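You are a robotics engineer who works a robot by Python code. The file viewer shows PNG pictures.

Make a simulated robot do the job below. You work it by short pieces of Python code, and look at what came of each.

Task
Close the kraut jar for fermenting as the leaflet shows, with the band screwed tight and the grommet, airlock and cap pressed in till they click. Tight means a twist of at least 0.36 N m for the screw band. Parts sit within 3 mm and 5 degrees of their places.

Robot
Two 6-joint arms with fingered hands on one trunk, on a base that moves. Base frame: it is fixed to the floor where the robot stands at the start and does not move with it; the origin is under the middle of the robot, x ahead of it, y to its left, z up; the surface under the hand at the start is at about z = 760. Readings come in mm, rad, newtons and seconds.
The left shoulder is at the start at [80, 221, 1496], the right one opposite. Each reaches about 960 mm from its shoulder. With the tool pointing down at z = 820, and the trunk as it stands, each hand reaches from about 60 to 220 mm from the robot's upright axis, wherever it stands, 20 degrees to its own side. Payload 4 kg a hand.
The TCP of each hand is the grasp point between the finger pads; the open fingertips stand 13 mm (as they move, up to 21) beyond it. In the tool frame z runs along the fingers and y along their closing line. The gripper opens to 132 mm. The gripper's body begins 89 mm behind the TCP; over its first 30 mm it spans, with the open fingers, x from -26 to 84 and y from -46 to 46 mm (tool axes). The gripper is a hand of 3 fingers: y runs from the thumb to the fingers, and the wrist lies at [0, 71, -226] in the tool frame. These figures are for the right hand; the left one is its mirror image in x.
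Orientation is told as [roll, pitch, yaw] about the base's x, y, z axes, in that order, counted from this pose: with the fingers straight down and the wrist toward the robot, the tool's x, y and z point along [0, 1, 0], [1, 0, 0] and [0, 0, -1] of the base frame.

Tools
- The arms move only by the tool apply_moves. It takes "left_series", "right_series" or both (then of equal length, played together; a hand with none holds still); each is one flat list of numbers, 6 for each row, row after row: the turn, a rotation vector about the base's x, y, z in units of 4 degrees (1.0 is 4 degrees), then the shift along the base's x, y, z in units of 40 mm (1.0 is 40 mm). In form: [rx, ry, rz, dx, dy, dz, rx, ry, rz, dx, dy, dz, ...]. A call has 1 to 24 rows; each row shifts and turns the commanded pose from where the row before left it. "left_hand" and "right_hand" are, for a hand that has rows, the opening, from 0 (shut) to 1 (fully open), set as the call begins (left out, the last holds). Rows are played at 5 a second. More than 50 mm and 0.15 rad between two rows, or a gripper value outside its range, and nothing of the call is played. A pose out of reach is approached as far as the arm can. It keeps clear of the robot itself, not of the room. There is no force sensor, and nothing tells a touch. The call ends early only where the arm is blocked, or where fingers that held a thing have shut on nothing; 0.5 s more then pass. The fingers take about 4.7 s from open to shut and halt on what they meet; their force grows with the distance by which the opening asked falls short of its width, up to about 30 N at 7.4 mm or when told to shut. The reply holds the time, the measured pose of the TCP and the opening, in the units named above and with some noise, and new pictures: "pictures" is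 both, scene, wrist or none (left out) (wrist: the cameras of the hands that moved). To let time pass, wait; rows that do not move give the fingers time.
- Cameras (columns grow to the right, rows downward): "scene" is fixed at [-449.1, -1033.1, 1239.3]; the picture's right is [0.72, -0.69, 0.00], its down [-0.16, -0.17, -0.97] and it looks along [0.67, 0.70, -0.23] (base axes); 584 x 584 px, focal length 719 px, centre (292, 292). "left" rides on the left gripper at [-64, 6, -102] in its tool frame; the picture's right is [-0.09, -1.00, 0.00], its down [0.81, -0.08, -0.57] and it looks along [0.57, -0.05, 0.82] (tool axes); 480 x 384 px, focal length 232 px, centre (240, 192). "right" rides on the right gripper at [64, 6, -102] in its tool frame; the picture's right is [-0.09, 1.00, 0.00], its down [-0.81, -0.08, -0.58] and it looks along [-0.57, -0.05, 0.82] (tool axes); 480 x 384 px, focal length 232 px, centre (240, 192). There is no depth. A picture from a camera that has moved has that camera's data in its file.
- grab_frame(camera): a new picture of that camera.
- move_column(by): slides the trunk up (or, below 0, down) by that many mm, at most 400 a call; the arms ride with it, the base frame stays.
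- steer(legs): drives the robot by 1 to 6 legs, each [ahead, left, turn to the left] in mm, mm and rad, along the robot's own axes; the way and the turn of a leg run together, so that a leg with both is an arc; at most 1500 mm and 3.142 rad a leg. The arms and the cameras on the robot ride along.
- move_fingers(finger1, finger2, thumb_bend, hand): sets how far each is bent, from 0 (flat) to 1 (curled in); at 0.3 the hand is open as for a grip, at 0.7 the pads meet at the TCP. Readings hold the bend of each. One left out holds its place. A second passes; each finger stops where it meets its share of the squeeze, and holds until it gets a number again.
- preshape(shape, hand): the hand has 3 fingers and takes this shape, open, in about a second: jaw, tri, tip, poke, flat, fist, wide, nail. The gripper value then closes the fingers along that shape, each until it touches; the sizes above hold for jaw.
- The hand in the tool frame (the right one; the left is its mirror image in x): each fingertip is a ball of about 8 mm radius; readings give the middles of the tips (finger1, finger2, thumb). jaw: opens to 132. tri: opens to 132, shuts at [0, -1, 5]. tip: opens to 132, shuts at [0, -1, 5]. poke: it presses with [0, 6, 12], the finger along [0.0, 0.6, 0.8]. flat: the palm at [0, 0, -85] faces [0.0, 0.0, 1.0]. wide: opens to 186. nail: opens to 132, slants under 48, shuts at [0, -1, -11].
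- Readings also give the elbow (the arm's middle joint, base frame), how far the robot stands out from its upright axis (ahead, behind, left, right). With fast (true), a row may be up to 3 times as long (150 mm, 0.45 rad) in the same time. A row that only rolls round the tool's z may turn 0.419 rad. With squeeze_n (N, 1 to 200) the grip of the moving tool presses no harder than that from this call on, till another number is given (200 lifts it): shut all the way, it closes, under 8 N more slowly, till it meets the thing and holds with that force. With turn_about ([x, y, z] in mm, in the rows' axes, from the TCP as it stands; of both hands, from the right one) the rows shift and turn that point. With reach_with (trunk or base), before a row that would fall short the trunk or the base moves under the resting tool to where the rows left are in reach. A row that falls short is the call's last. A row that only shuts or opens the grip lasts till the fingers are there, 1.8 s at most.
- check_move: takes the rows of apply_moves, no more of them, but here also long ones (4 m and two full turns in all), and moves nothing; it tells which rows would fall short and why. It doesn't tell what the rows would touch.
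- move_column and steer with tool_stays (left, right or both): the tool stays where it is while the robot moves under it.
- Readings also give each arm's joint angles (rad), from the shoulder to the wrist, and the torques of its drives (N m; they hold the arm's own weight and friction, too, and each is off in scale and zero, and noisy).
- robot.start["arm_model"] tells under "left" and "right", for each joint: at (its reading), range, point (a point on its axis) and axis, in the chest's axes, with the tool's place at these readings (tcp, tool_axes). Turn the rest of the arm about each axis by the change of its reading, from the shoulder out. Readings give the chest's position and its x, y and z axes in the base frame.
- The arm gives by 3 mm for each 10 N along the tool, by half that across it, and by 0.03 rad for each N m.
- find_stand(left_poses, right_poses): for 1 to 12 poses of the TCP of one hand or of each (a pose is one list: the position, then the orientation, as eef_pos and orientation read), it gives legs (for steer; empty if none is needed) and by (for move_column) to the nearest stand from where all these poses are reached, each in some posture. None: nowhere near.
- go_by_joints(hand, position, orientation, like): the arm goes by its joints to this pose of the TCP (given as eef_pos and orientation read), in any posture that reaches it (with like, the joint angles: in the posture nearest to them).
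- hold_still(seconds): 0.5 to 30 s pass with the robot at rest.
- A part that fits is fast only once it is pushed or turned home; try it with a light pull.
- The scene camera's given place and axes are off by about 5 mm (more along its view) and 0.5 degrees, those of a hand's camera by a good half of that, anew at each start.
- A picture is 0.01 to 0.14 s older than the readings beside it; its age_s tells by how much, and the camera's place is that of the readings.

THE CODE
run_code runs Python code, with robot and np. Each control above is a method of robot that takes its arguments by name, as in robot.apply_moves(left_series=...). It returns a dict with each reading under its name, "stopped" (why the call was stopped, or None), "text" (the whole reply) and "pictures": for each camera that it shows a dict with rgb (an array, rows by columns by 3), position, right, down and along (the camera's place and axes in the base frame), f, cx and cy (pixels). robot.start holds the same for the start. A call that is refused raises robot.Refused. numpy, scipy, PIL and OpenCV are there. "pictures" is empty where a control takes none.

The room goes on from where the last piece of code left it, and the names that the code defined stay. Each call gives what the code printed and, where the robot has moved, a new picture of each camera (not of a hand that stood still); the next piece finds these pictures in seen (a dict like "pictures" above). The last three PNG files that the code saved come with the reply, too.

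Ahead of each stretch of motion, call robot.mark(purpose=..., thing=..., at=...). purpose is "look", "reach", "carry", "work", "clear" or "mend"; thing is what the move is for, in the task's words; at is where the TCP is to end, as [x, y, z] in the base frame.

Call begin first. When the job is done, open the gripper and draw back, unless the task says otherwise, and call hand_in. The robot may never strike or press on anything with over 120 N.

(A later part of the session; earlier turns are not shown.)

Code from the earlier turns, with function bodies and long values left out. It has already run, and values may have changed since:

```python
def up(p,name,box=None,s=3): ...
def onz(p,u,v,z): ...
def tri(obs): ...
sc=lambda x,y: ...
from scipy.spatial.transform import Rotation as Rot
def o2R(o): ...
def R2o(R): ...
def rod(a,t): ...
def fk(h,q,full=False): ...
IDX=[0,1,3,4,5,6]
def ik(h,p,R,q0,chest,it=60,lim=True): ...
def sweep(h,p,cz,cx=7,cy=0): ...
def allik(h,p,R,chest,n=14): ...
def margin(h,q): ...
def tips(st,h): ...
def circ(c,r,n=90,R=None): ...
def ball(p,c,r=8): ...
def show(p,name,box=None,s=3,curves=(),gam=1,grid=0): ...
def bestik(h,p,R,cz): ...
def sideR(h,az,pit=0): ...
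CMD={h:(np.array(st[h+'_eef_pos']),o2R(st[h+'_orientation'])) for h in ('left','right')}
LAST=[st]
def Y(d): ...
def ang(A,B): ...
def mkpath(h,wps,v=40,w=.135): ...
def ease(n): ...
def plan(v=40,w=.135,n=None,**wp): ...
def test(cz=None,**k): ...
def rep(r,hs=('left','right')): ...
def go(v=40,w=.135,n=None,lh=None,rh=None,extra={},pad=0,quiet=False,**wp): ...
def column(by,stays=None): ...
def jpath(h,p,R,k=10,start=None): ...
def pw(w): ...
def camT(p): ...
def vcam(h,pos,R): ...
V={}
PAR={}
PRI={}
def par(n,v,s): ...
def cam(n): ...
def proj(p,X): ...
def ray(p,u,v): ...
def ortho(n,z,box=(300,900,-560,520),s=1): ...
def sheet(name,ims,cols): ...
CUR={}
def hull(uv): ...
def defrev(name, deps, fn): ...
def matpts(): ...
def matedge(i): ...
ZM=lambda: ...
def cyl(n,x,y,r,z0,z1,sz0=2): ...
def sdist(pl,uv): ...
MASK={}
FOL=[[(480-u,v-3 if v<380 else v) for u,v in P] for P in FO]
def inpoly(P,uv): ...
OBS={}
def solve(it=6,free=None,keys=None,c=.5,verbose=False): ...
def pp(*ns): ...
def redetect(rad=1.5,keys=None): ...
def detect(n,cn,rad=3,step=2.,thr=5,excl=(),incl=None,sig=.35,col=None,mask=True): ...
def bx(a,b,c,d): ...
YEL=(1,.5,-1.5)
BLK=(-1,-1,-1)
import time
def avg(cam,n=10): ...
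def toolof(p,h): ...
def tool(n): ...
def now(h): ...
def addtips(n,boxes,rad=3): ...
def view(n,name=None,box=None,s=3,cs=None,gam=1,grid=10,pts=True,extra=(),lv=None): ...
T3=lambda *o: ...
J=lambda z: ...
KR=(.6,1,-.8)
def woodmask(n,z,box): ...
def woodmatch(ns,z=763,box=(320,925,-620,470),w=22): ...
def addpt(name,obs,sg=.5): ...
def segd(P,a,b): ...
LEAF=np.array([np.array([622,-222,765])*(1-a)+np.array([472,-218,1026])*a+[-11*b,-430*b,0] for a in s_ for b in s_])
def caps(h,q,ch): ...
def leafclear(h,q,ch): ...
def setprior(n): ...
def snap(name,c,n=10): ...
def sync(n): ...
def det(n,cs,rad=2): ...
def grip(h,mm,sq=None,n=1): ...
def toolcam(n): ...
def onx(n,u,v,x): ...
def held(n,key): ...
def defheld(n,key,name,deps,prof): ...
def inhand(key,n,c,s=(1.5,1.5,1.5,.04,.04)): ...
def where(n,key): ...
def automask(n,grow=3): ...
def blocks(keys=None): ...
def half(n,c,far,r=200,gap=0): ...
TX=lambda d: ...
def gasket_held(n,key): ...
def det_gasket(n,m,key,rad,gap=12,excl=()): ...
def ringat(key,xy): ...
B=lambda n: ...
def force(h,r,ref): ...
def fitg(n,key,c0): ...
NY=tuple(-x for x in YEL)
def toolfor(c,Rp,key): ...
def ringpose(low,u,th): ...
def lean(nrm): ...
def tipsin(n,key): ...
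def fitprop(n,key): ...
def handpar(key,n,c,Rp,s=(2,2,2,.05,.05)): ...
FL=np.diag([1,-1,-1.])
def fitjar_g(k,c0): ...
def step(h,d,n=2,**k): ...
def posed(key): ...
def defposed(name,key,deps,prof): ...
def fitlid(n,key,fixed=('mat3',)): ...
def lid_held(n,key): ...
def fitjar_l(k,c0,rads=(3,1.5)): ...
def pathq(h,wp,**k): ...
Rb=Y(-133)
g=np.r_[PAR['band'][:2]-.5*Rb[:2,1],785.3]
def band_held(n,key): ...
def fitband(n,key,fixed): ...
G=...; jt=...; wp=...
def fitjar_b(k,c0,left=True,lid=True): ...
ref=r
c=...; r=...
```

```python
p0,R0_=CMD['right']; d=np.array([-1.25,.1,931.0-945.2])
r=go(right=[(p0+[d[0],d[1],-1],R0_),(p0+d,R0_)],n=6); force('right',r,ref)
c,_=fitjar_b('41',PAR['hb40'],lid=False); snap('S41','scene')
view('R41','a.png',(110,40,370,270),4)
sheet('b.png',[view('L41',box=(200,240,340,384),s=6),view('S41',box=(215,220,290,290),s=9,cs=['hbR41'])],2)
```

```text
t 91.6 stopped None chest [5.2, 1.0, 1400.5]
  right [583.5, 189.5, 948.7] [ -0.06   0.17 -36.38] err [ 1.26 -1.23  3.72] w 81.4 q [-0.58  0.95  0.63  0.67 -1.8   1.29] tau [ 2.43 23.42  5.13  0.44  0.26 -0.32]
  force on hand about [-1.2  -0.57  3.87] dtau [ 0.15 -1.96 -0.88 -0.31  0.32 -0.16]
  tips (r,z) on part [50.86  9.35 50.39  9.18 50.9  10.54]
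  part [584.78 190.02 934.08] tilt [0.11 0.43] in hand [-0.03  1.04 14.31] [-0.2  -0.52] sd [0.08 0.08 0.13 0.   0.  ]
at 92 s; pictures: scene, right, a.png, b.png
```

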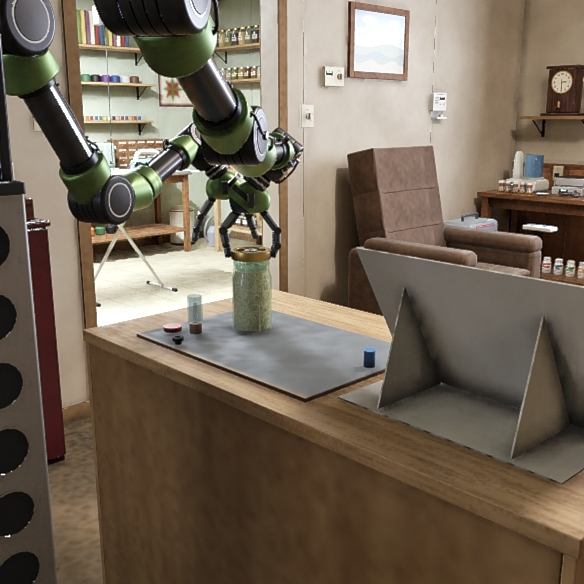

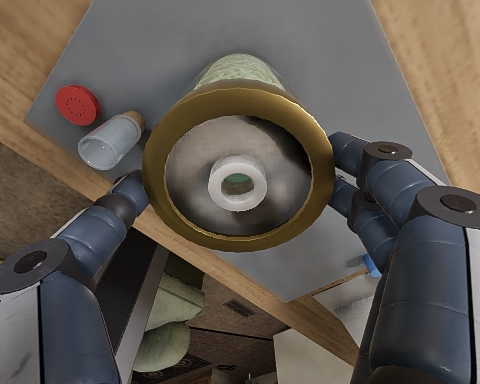

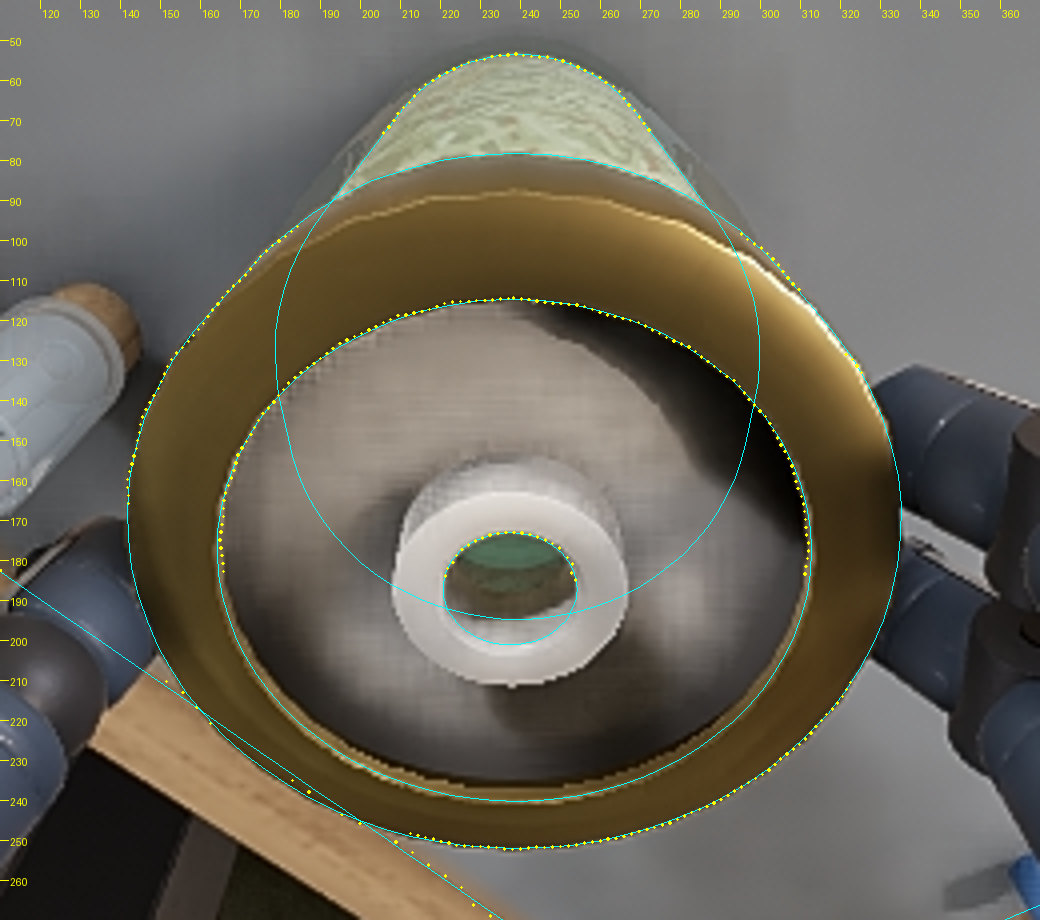

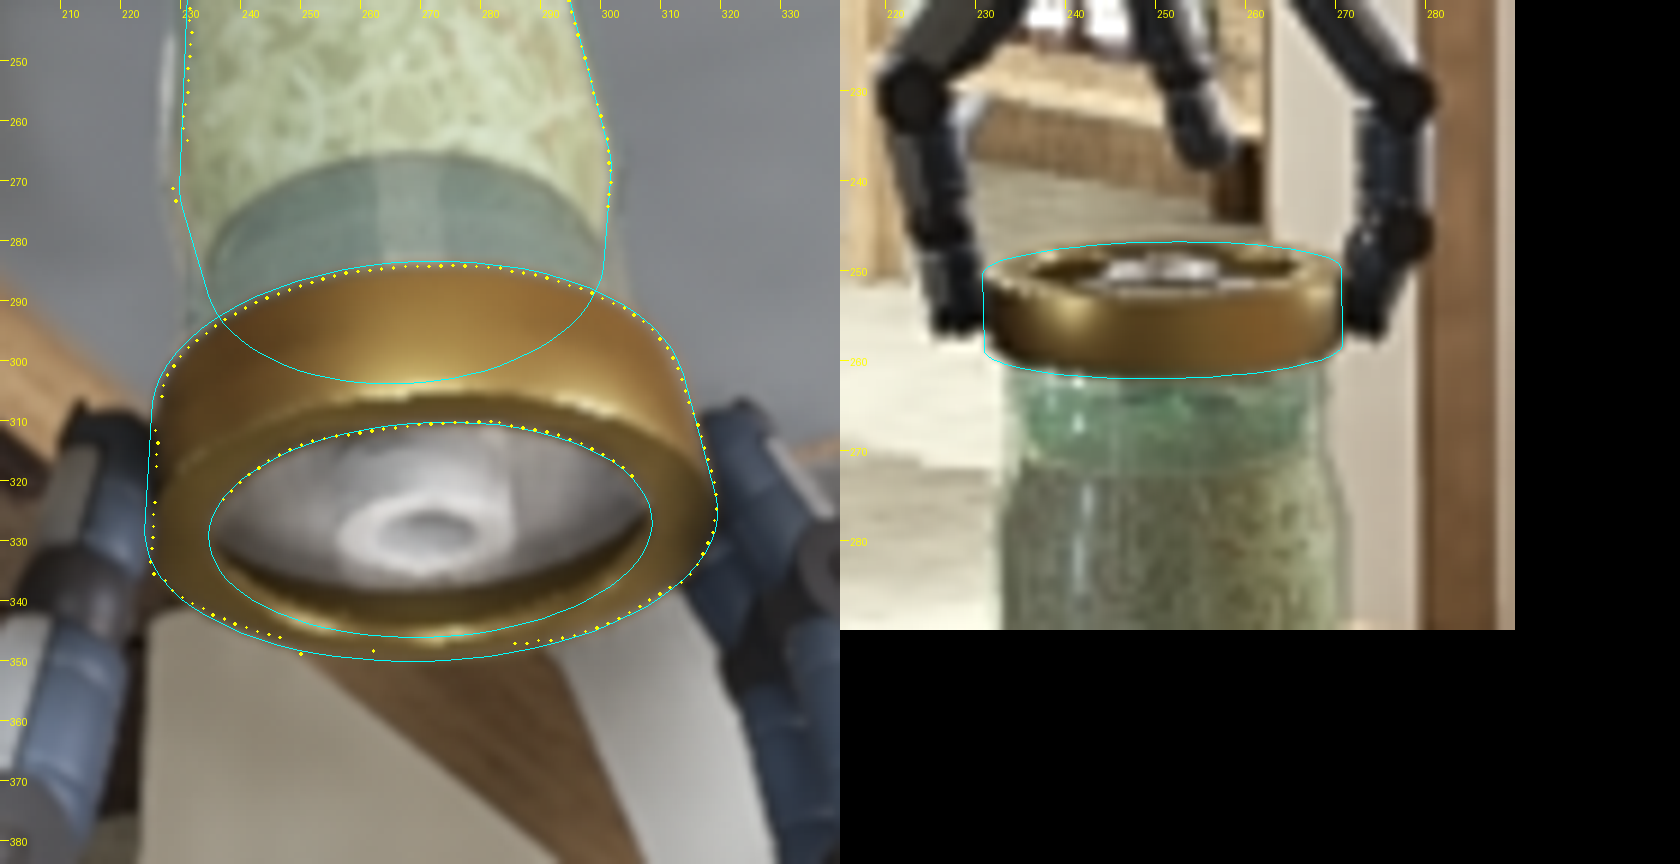

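```python
print(T3(('S0',194.7,295.7),('L3',165,249.3),('R27',182.3,200.5),('R35',234.3,209)),T3(('S0',177.9,336.8),('R27',222,211.5),('R35',278.5,206.3),('R28',175.8,238.7)))
AT=T3(('S0',194.7,295.7),('L3',165,249.3),('R27',182.3,200.5),('R35',234.3,209))[0]
def handpts(h,x,R,w):
    sx=1 if h=='right' else -1; y=w/2+8; o=[]
    def seg(a,b,r): o.extend([np.r_[x+R@(np.array(a)+(np.array(b)-a)*s),r] for s in np.linspace(0,1,5)])
    for xx,sg in((12,1),(-12,1),(0,-1)):
        d=[xx,sg*np.interp(y,[8,16,26,36,74],[23,30.6,40,47.8,68.6]),-16]; m=[xx,sg*np.interp(y,[8,16,26,36,74],[41,45,51,55,57]),-49]
        seg([xx,sg*y,4.5],d,9);seg(d,m,11);seg(m,[xx,sg*33,-85],13)
    for yy in(-22,22): seg([0,yy,-110],[0,yy,-125],27)
    seg([0,0,-135],[0,15,-165],42); seg([-30*sx,0,-115],[-35*sx,0,-130],18)
    for yy in(-4,16):
        seg([35*sx,yy,-106],[75*sx,yy,-101],12); seg([70*sx,yy,-118],[82*sx,yy,-112],13)
    return np.array(o)
def armpts(h,q): return np.array([np.r_[a+(b-a)*s,r] for a,b,r in caps(h,q,LAST[0]['chest position'])[:8] for s in np.linspace(0,1,8)])
def cyld(P,c,r,z1):
    dr=np.hypot(*(P[:,:2]-c[:2]).T)-r; dz=P[:,2]-z1
    return (np.where((dr<0)&(dz<0),np.maximum(dr,dz),np.hypot(np.maximum(dr,0),np.maximum(dz,0)))-P[:,3]).min()
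OBST=dict(jar=(PAR['jar'],45,954),airlock=(AT,17,AT[2]),cap=(PAR['cap'][:2],21,782))
def body(h,p,R,w,q): return np.r_[handpts(h,p,R,w),armpts(h,q)]
def between(A,B): return (np.linalg.norm(A[:,None,:3]-B[None,:,:3],axis=2)-A[:,None,3]-B[None,:,3]).min()
def clear(h,wp,w,**k):
    rows,P,R=plan(**{h:wp},**k)[h]; Q=pathq(h,wp,**k); o='left' if h=='right' else 'right'; L=LAST[0]
    B=body(o,np.array(L[o+'_eef_pos']),o2R(L[o+'_orientation']),L[o+'_width'],L[o+'_joint angles']); res={}
    for p,r,q in zip(P[1:],R[1:],Q):
        A=body(h,p,r,w,q)
        for n,ob in OBST.items(): res.setdefault(n,[]).append(cyld(A,*ob))
        res.setdefault('mat',[]).append((A[:,2]-A[:,3]).min()-770); res.setdefault('other',[]).append(between(A,B)); res.setdefault('leaf',[]).append(between(A,np.c_[LEAF,0*LEAF[:,0]]))
    for n,v in res.items(): print('  ',n,np.round(v).astype(int).tolist())
FP=np.diag([-1,-1,1.]); HR=lambda az,pit: sideR('left',az,pit)@FP
Rh=HR(-100,18); ph=np.array(J(850))-4*Rh[:,2]
wl=[(np.array([626,335,918]),HR(-116,55)),(ph-95*Rh[:,2],HR(-103,22)),(ph-45*Rh[:,2],Rh),(ph,Rh)]
test(left=wl,v=22); clear('left',wl,112,v=22)
A=body('left',ph,Rh,88,bestik('left',ph,Rh,1401))
print([round(between(A,body('right',np.array(J(941)),Y(y),102,bestik('right',J(941),Y(y),1401)))) for y in range(-35,-131,-15)])
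```

```text
(array([472.  , 251.64, 855.46]), [array([0.5, 0.3]), array([-1.3,  0.7]), array([ 0. , -0.5]), array([-0.2,  0. ])]) (array([394.2 , 211.27, 784.84]), [array([0.3, 0.3]), array([-0.2,  0.4]), array([0.2, 0. ]), array([-0.7,  0.2])])
left 14 rows; margins 0.46 0.45 0.44 0.44 0.45 0.47 0.48 0.48 0.44 0.45 0.44 0.42 0.41 0.40 end q [ 0.39  0.48  0.71  1.4  -1.34  2.6 ] elbow [ 272.35  300.96 1087.35]
every row is in reach
left fingertips at the last pose, as now bent (base frame): [[513.0, 206.0, 839.0], [512.0, 199.0, 862.0], [659.0, 177.0, 851.0]]
   jar [116, 113, 109, 103, 97, 90, 80, 69, 57, 42, 25, 14, 10, 9]
   airlock [172, 163, 152, 140, 127, 112, 96, 79, 61, 45, 34, 32, 32, 34]
   cap [210, 201, 190, 178, 167, 151, 134, 119, 107, 100, 99, 98, 100, 100]
   mat [171, 162, 150, 139, 129, 118, 108, 97, 70, 54, 43, 34, 28, 25]
   other [47, 56, 66, 77, 88, 99, 98, 86, 74, 64, 56, 54, 52, 50]
   leaf [439, 446, 454, 463, 472, 480, 487, 492, 489, 470, 447, 424, 405, 396]
[41, 37, 34, 30, 23, 24, 33]
at 92 s; pictures: scene
```

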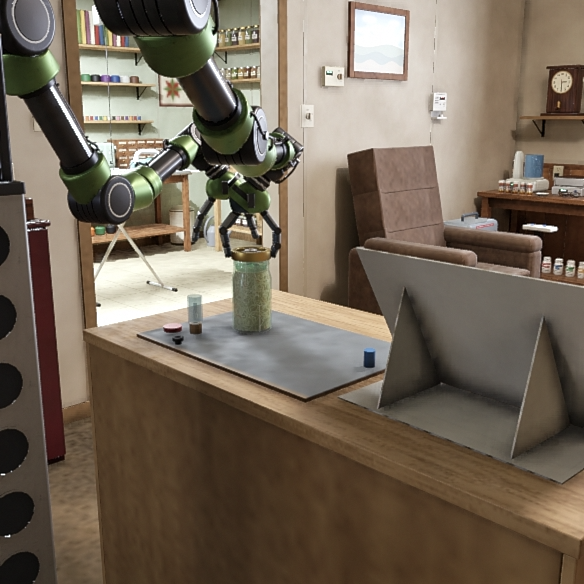

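```python
sync('L41')
robot.mark(purpose='reach',thing='kraut jar',at=ph.tolist())
r=go(left=wl,v=20,lh=112); refL=r
snap('L42','left');snap('S42','scene');automask('L42'); print(tool('L42')[0]-ph)
view('L42','a.png',None,2.5,cs=['kbody','hbR41'])
view('S42','b.png',(170,220,320,360),7,cs=[])
```

```text
left true [643.58 355.81 961.22] [ -0.01  -0.   145.03] minus cmd [-1.42  0.81  1.22] [ 0.01 -0.    0.03]
t 95.1 stopped None chest [5.2, 0.8, 1400.4]
  left [586.2, 194.1, 851.9] [ 71.79   0.23 169.82] err [0.36 0.24 0.66] w 112.1 q [ 0.39  0.48  0.7   1.4  -1.34  2.58] tau [ 1.08 22.4   5.15  1.01 -0.54  0.31]
[ 0.12 -0.25  0.7 ]
at 95 s; pictures: scene, left, a.png, b.png
```

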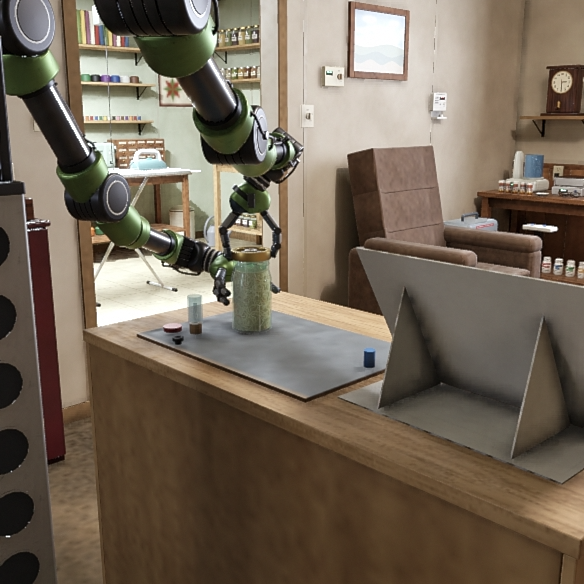

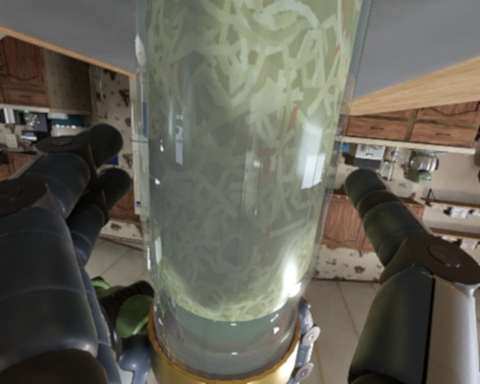

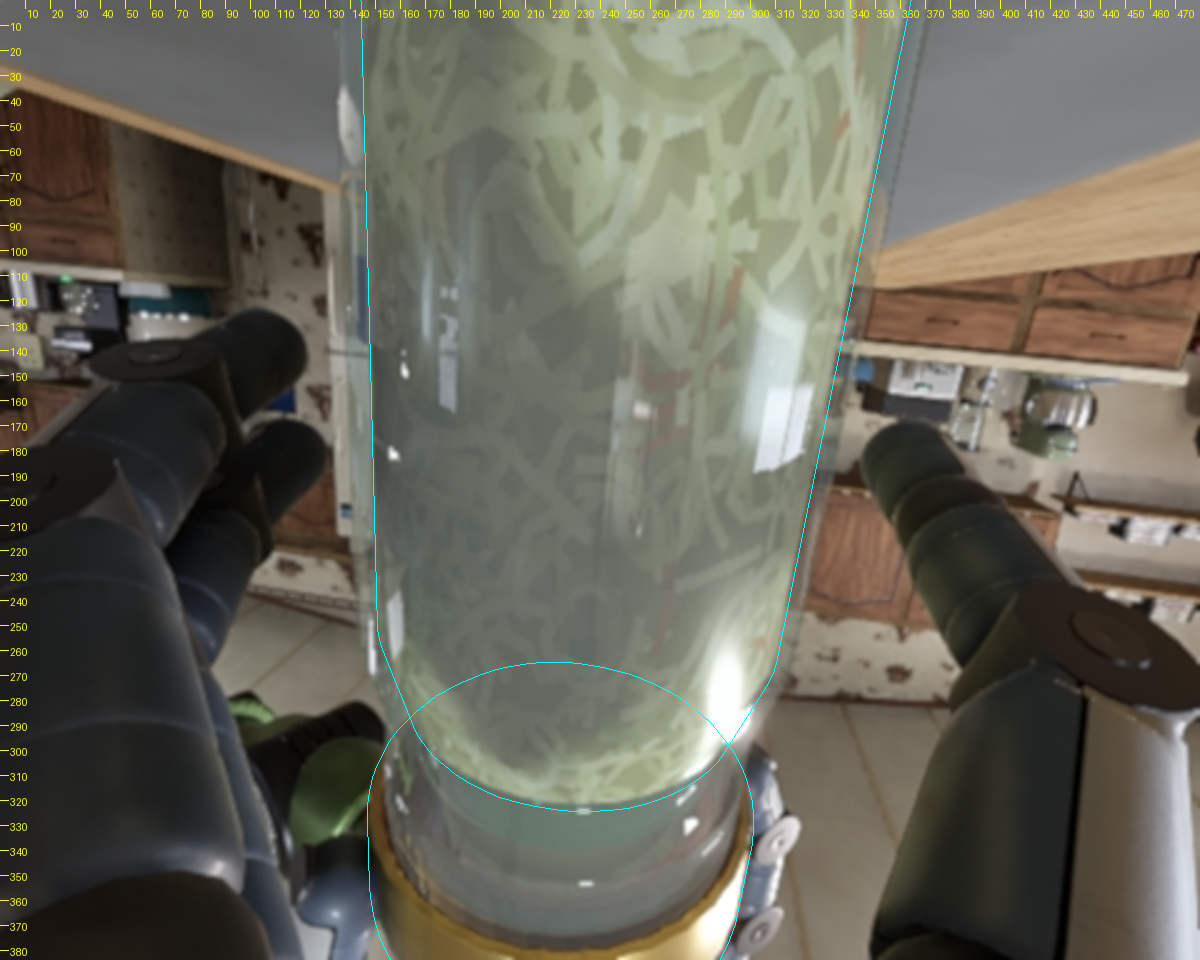

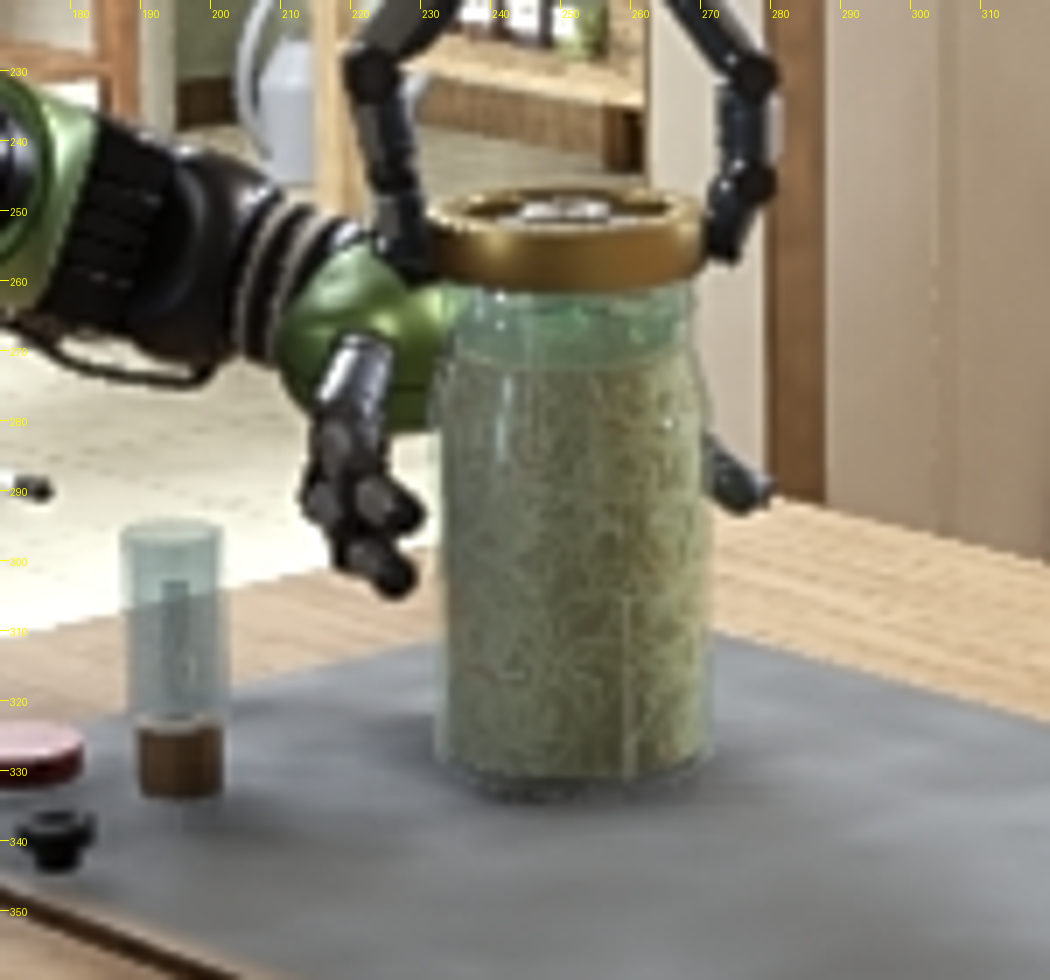

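```python
OFF={'right':np.array([-2.86,-.77,-.01]),'left':np.zeros(3)}; HIST={'right':[np.array([-.85,-.1,.4])]*12,'left':[np.zeros(3)]}
def recentre(h,dev=0):
    o=np.mean(HIST[h],0)+dev; CMD[h]=(CMD[h][0]-OFF[h]+o,CMD[h][1]); OFF[h]=o
def sync(n,keep=.5):
    h=V[n]['cam']; p,R=tool(n); e=p-(CMD[h][0]-OFF[h]); HIST[h].append(e); dev=e-np.mean(HIST[h],0); rv=Rot.from_matrix(R@CMD[h][1].T).as_rotvec()
    print(' ',h,'true',p,np.degrees(R2o(R)),'minus cmd',p-CMD[h][0],'dev',dev,np.degrees(rv))
    recentre(h,keep*dev); CMD[h]=(CMD[h][0],Rot.from_rotvec(rv*.3).as_matrix()@CMD[h][1])
recentre('right'); print(CMD['right'][0],tool('R41')[0])
robot.mark(purpose='work',thing='kraut jar',at=ph.tolist())
r=grip('left',0,25); time.sleep(.6)
snap('L43','left');snap('S43','scene')
def wrench(h,r,ref):
    q=r[h+'_joint angles']; x,R,pts,axs=fk(h,q,True)
    Jv=np.array([np.r_[np.cross(axs[i],x-pts[i])/1000,axs[i]] for i in IDX]); dt=(np.array(r[h+'_joint torques'])-np.array(ref[h+'_joint torques']))[IDX]
    w=1/np.array([.5,.7,.2,.06,.06,.05]); A=(Jv.T*w**2)@Jv+np.diag(1/np.array([5,5,5,.15,.15,1.])**2); F=-np.linalg.solve(A,(Jv.T*w**2)@dt)
    print(' ',h,'wrench',F,'sd',np.sqrt(np.diag(np.linalg.inv(A)))[5],'dtau',dt); return F
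AX=np.array([585.1,190.1]); HB=np.array([0.1,1.2,14.4])
def bandpose(yaw,z): R=Y(yaw); return np.r_[AX,z]-R@HB,R
def stroke(y0,y1,z0,z1,w=.13,**k):
    m=max(2,int(abs(y1-y0)/15)+1)
    return go(right=[bandpose(y,z) for y,z in zip(np.linspace(y0,y1,m+1)[1:],np.linspace(z0,z1,m+1)[1:])],w=w,**k)
def bandlook(k,c0,pic=True):
    n,l,key='R'+k,'L'+k,'hb'+k
    snap(n,'right');snap(l,'left');snap('S'+k,'scene');automask(n)
    par(key,c0,[1.5,1.5,1.5,.03,.03]); band_held(n,key)
    for rad in (3,1.5):
        det(n,['mat1','mat2'],rad); detect(n,'kbody',rad,col=KR,incl=[bx(170,30,310,72)]); detect(n,'l3h',rad,col=BLK,incl=[half(n,J(953),0,gap=3)])
        detect(n,'hb'+n,rad,col=YEL,thr=3,excl=[bx(185,60,295,104)]); detect(n,'hbi'+n,rad,col=NY,thr=3,incl=[half(n,held(n,key)[0]+[0,0,19],0,gap=5)])
        solve(3,free=['v_'+n,key])
    tipsin(n,key); c,Rp=where(n,key); print('  v',(PAR['v_'+n]-PRI['v_'+n][0])/PRI['v_'+n][1])
    if pic:
        view(n,'a.png',(60,20,420,290),3.5)
        sheet('b.png',[view('L43',box=(130,250,320,384),s=4,cs=[]),view(l,box=(130,250,320,384),s=4,cs=[]),view('S43',box=(215,230,290,340),s=6,cs=[]),view('S'+k,box=(215,230,290,340),s=6,cs=['hb'+n])],2)
    return c
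ref0=r
robot.mark(purpose='work',thing='screw band',at=bandpose(-129,931)[0].tolist())
r=stroke(-36,-129,930.8,929.8); wrench('left',r,ref0)
c=bandlook('44',PAR['hb41'])
```

```text
[584.25 191.4  945.39] [583.95 190.63 948.39]
t 97.0 stopped None chest [5.2, 0.8, 1400.4]
  left [585.9, 193.7, 851.7] [ 71.73   0.23 169.48] err [ 0.06 -0.16  0.46] w 81.8 q [ 0.39  0.49  0.7   1.4  -1.34  2.58] tau [ 1.66 24.1   4.95  0.97 -0.37  0.22]
  tips [[-12.0, 49.9, 5.0], [11.3, 51.0, 5.1], [-0.3, -51.0, 5.1]] [0.44, 0.44, 0.46]
t 100.0 stopped None chest [5.4, 1.1, 1400.4]
  right [586.1, 190.2, 947.6] [  -0.29    0.06 -128.74] err [ 0.32 -0.9   3.4 ] w 81.3 q [-0.66  0.59  1.27  0.17 -1.18  2.89] tau [ 2.02 19.19  6.26  0.29  0.09  0.02]
  left wrench [-0.15 -0.92 -0.08 -0.09  0.01 -0.16] sd 0.2478783257381276 dtau [ 0.52 -1.19  0.51 -0.04  0.26 -0.03]
  tips (r,z) on part [51.11  9.39 50.58  9.13 50.69 10.27]
  part [584.96 190.16 933.85] tilt [ 0.8 -0.6] in hand [-0.19  0.79 14.17] [-0.05 -0.76] sd [0.11 0.07 0.15 0.   0.  ]
  v [-0.82  0.17  2.12 -0.23 -0.91  0.55]
at 100 s; pictures: scene, right, left, a.png, b.png
```

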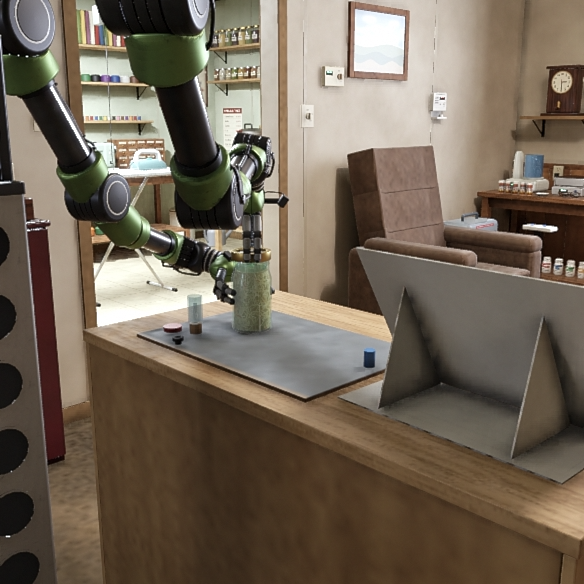

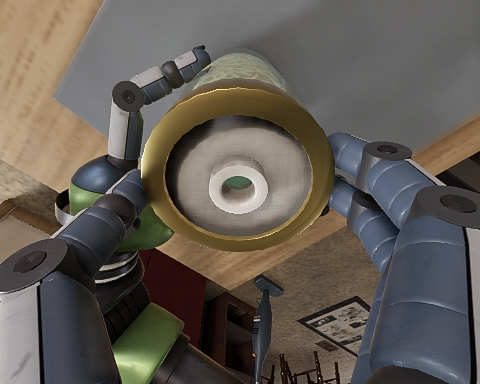

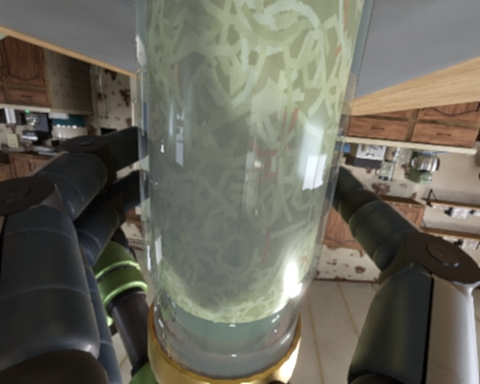

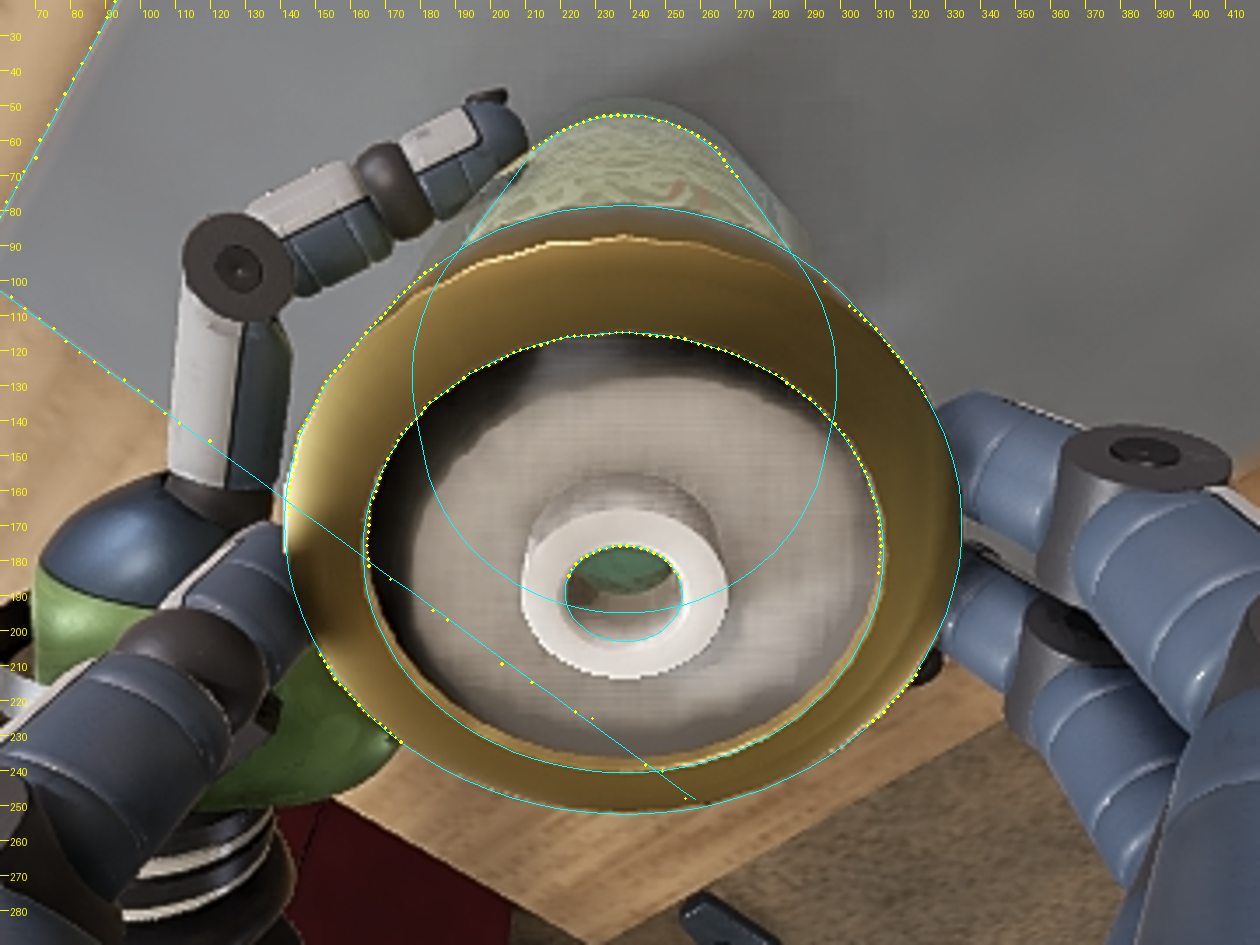

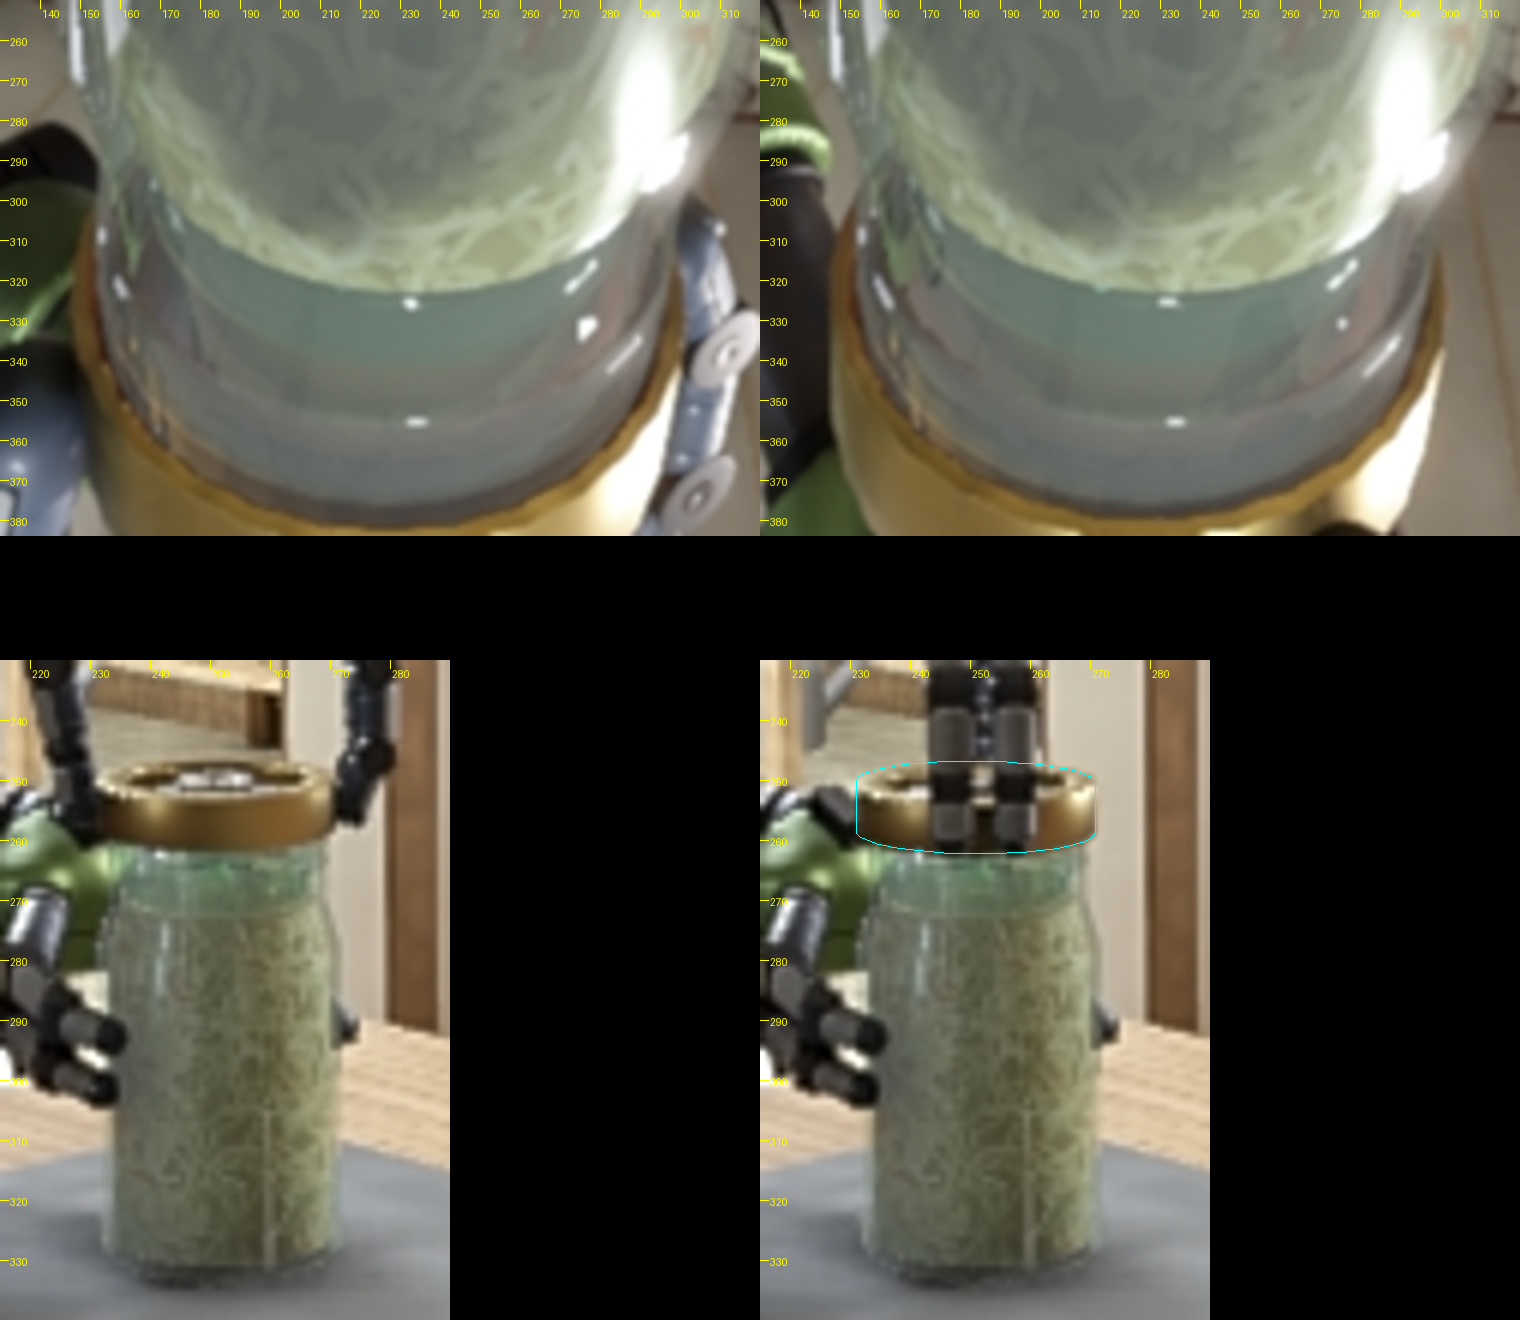

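```python
def go(v=40,w=.135,n=None,lh=None,rh=None,extra={},pad=0,pre=0,quiet=False,**wp):
    pl=plan(v=v,w=w,n=n,**wp)
    rows={h:np.r_[np.zeros((pre,6)),pl[h][0],np.zeros((pad,6))] for h in pl}; N=len(next(iter(rows.values())))
    for i in range(0,N,24):
        kw={h+'_series':rows[h][i:i+24].ravel().tolist() for h in pl}
        if lh is not None: kw['left_hand']=lh/132
        if rh is not None: kw['right_hand']=rh/132
        r=robot.apply_moves(**kw,**extra)
        for h in pl:
            j=min(i+24-pre,len(pl[h][0])); CMD[h]=(pl[h][1][j],pl[h][2][j])
        if r['stopped']:
            print(r['text'])
            if 'commanded pose is now the measured' in r['text']:
                for h in pl: CMD[h]=(np.array(r[h+'_eef_pos']),o2R(r[h+'_orientation'])); OFF[h]=np.zeros(3); HIST[h]=[np.zeros(3)]
            break
    LAST[0]=r
    if not quiet: rep(r,list(pl))
    return r
def rewind(y0,y1,z):
    return go(right=[bandpose(y,z) for y in np.r_[y0+1,np.linspace(y0+8,y1,7)]],rh=98,pre=1)
def lowedge(l):
    automask(l); key='bl'+l; par(key,[*AX,932],[1,1,6]); defrev(key,[key,'band'],lambda: [(PAR[key],PAR['band'][2])])
    a=V[l]['rgb'][340:,226:238].astype(float).mean(1)@np.array(YEL); g=a[2:]-a[:-2]; v=340+1.5+g.argmax()
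    zs=np.arange(922,937,.1); z=zs[np.argmin([abs(proj(cam(l),circ([*AX,z],PAR['band'][2]))[:,1].max()-v) for z in zs])]; PAR[key][2]=z
    for rad in(2,1.5):
        detect(l,'ktop',3,col=KR,incl=[bx(175,305,275,340)]); detect(l,'kbody',2,col=KR,incl=[bx(330,0,400,120),bx(120,0,170,60)]); detect(l,key,rad,col=(-1,-.7,0),incl=[bx(160,350,285,384)]); solve(3,free=[key,'v_'+l])
    print('  band by left camera',PAR[key],'row',v); return PAR[key][2]
lowedge('L42');lowedge('L44')
r=rewind(-129,-36,933); refR36=r
r=grip('right',0,10)
r=stroke(-36,-129,931.5,929.5); wrench('left',r,ref0)
c=bandlook('45',PAR['hb41']); lowedge('L45')
```

```text
band by left camera [584.78 188.96 932.24] row 380.5
  band by left camera [584.48 188.73 931.03] row 379.5
t 104.1 stopped None chest [4.2, 1.9, 1400.9]
  right [584.1, 190.0, 948.5] [ -0.11   0.17 -36.1 ] err [ 0.03 -0.72  1.1 ] w 95.8 q [-0.58  0.94  0.63  0.67 -1.8   1.29] tau [ 1.83 25.24  5.91  0.65 -0.13 -0.17]
t 105.5 stopped None chest [4.1, 1.9, 1400.9]
  right [583.9, 190.1, 948.6] [ -0.11   0.17 -36.1 ] err [-0.17 -0.62  1.2 ] w 82.0 q [-0.58  0.94  0.63  0.67 -1.8   1.29] tau [ 2.48 25.13  6.1   0.61 -0.02 -0.15]
  tips [[12.0, 49.6, 5.0], [-11.8, 50.4, 5.1], [0.2, -49.6, 4.3]] [0.44, 0.45, 0.46]
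t 108.7 stopped None chest [3.2, 2.3, 1400.8]
  right [586.0, 190.7, 945.7] [  -0.29    0.23 -129.09] err [ 0.22 -0.4   1.8 ] w 81.3 q [-0.66  0.59  1.27  0.16 -1.18  2.9 ] tau [ 3.98 19.78  6.32 -0.22  0.28 -0.39]
  left wrench [ 1.59 -1.08  0.01 -0.05  0.07 -0.14] sd 0.24784367999733914 dtau [ 0.64 -1.87  0.08 -0.2  -0.11 -0.07]
  tips (r,z) on part [50.04 10.06 50.05  9.74 50.93 11.24]
  part [584.99 190.21 932.31] tilt [ 0.82 -0.76] in hand [ 0.7   0.86 14.99] [-0.24 -0.88] sd [0.11 0.07 0.15 0.   0.  ]
  v [-0.84 -0.49  2.85  0.92 -1.19 -0.11]
  band by left camera [584.6  188.75 929.48] row 376.5
at 109 s; pictures: scene, a.png, b.png
```

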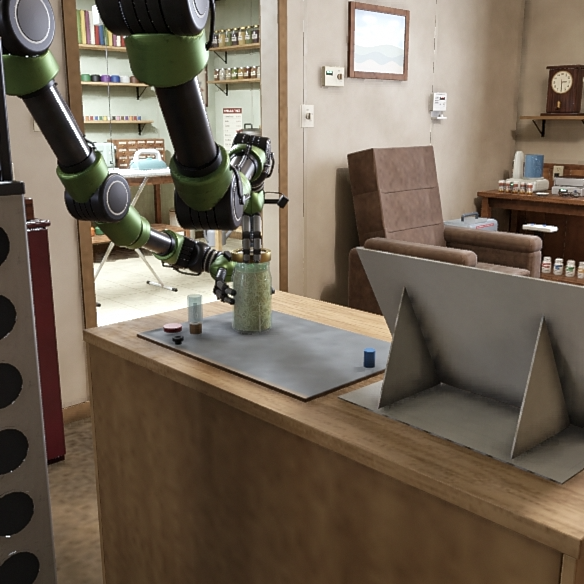

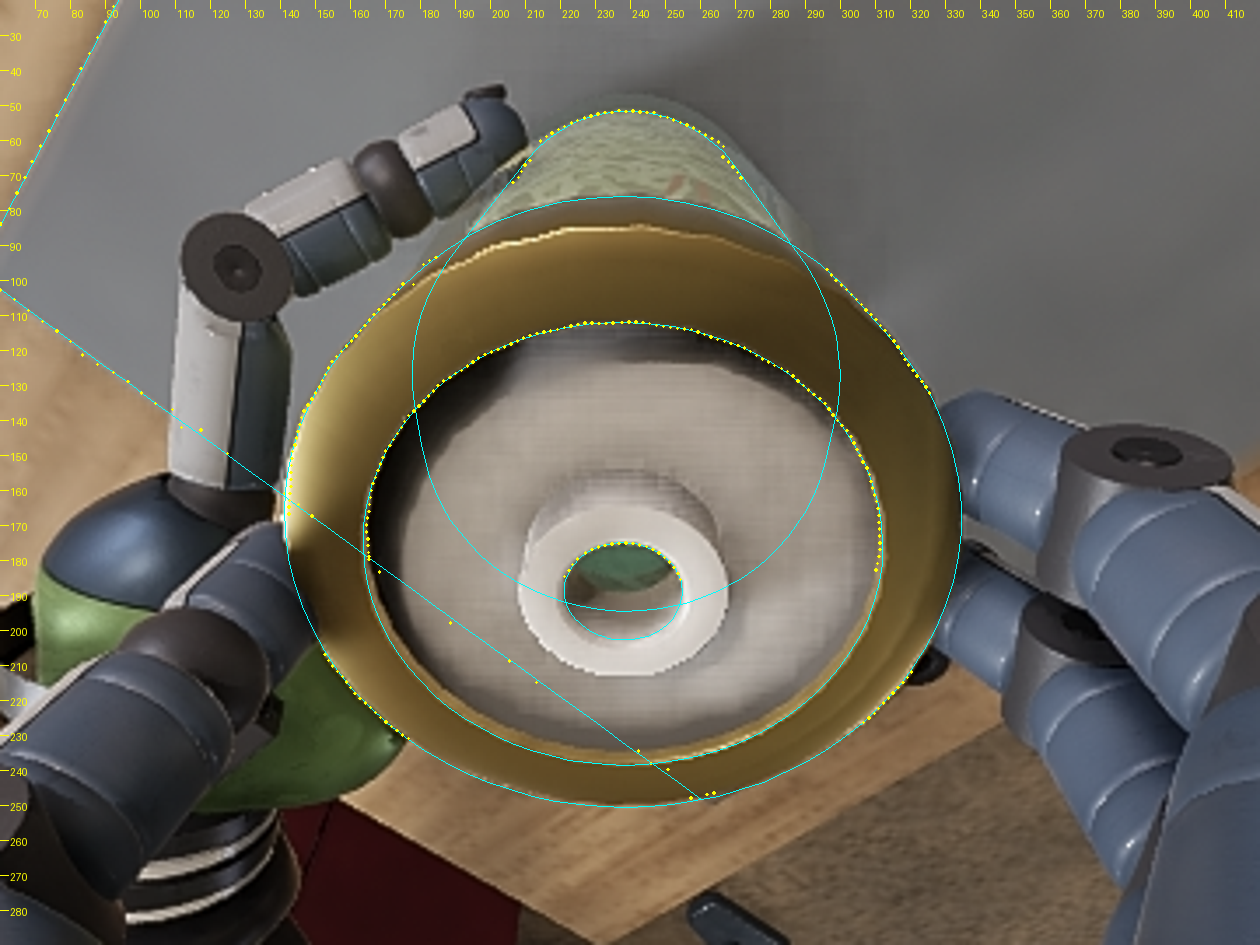

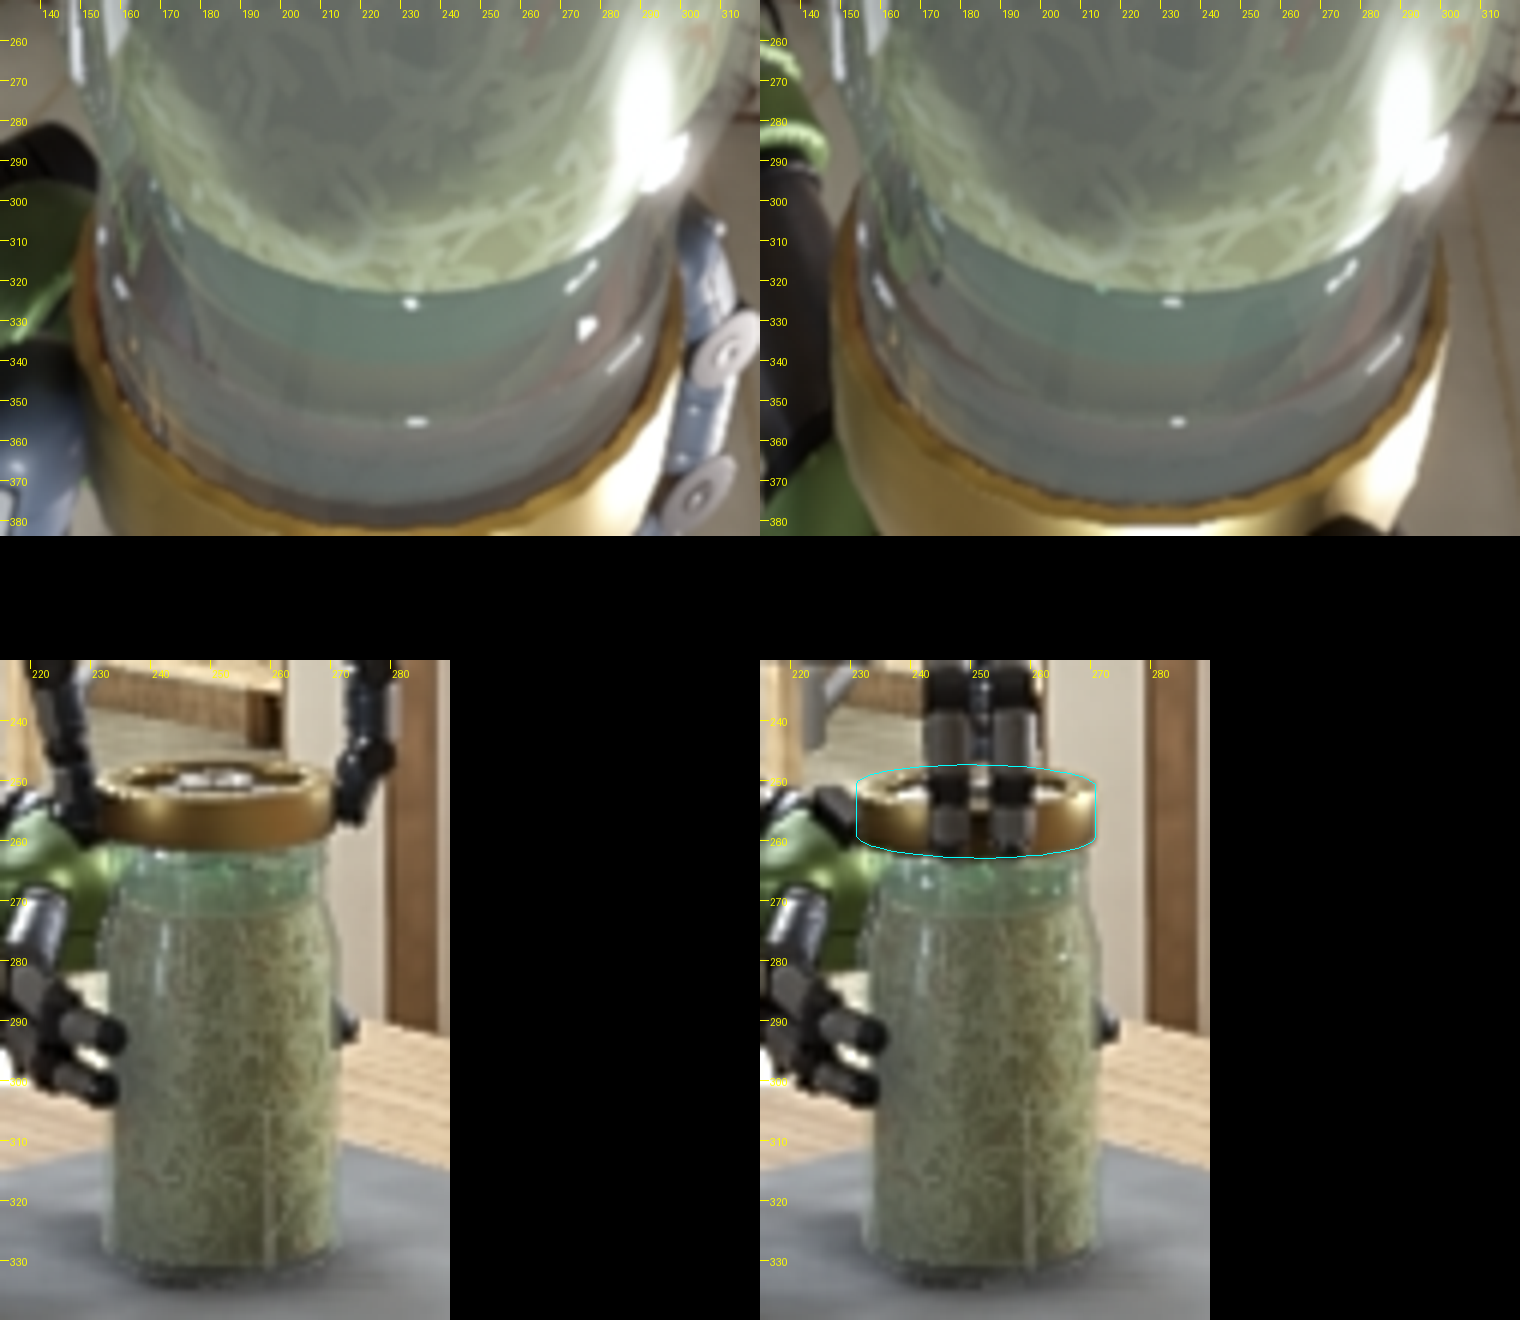

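```python
import inspect
robot.mark(purpose='work',thing='screw band',at=bandpose(-129,928.2)[0].tolist())
r=rewind(-129,-36,931.5)
r1=grip('right',0,10)
r=stroke(-36,-129,930.2,928.2)
print(r['right_joint torques']); rs3=r
wrench('left',r,ref0)
bandlook('46',PAR['hb41']); lowedge('L46')
```

```text
t 112.9 stopped None chest [6.0, 1.7, 1401.2]
  right [583.8, 190.3, 946.5] [ -0.29   0.17 -35.75] err [-0.27 -0.42  0.6 ] w 97.3 q [-0.58  0.96  0.6   0.67 -1.79  1.28] tau [ 2.07 24.83  6.55  0.65 -0.22 -0.12]
t 114.3 stopped None chest [5.9, 1.6, 1401.2]
  right [583.6, 190.0, 946.6] [ -0.29   0.17 -35.75] err [-0.47 -0.72  0.7 ] w 80.9 q [-0.58  0.95  0.61  0.67 -1.79  1.28] tau [ 2.43 25.58  6.29  0.7  -0.03 -0.18]
  tips [[12.2, 51.5, 4.7], [-12.4, 49.7, 4.6], [0.2, -48.5, 4.4]] [0.44, 0.44, 0.47]
t 117.4 stopped None chest [4.8, 2.8, 1400.8]
  right [586.2, 190.8, 943.6] [  -0.06    0.34 -128.97] err [ 0.42 -0.3   1.  ] w 80.9 q [-0.66  0.59  1.27  0.16 -1.17  2.9 ] tau [ 2.16 18.58  5.9   0.14 -0.08 -0.06]
[2.16, 18.58, -1.69, 5.9, 0.14, -0.08, -0.06]
  left wrench [ 0.39 -0.56  0.68 -0.05  0.02 -0.03] sd 0.2478783257381276 dtau [ 0.25 -1.22  0.01 -0.24  0.06 -0.1 ]
  tips (r,z) on part [50.11  9.88 50.5   9.56 49.38 11.  ]
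  part [585.   190.25 930.52] tilt [ 0.65 -0.74] in hand [ 0.38  0.92 14.78] [-0.2  -0.89] sd [0.11 0.08 0.16 0.   0.  ]
  v [-0.57 -0.86  2.46  0.38 -0.58  0.44]
  band by left camera [584.5  188.69 928.2 ] row 374.5
at 117 s; pictures: scene, a.png, b.png
```

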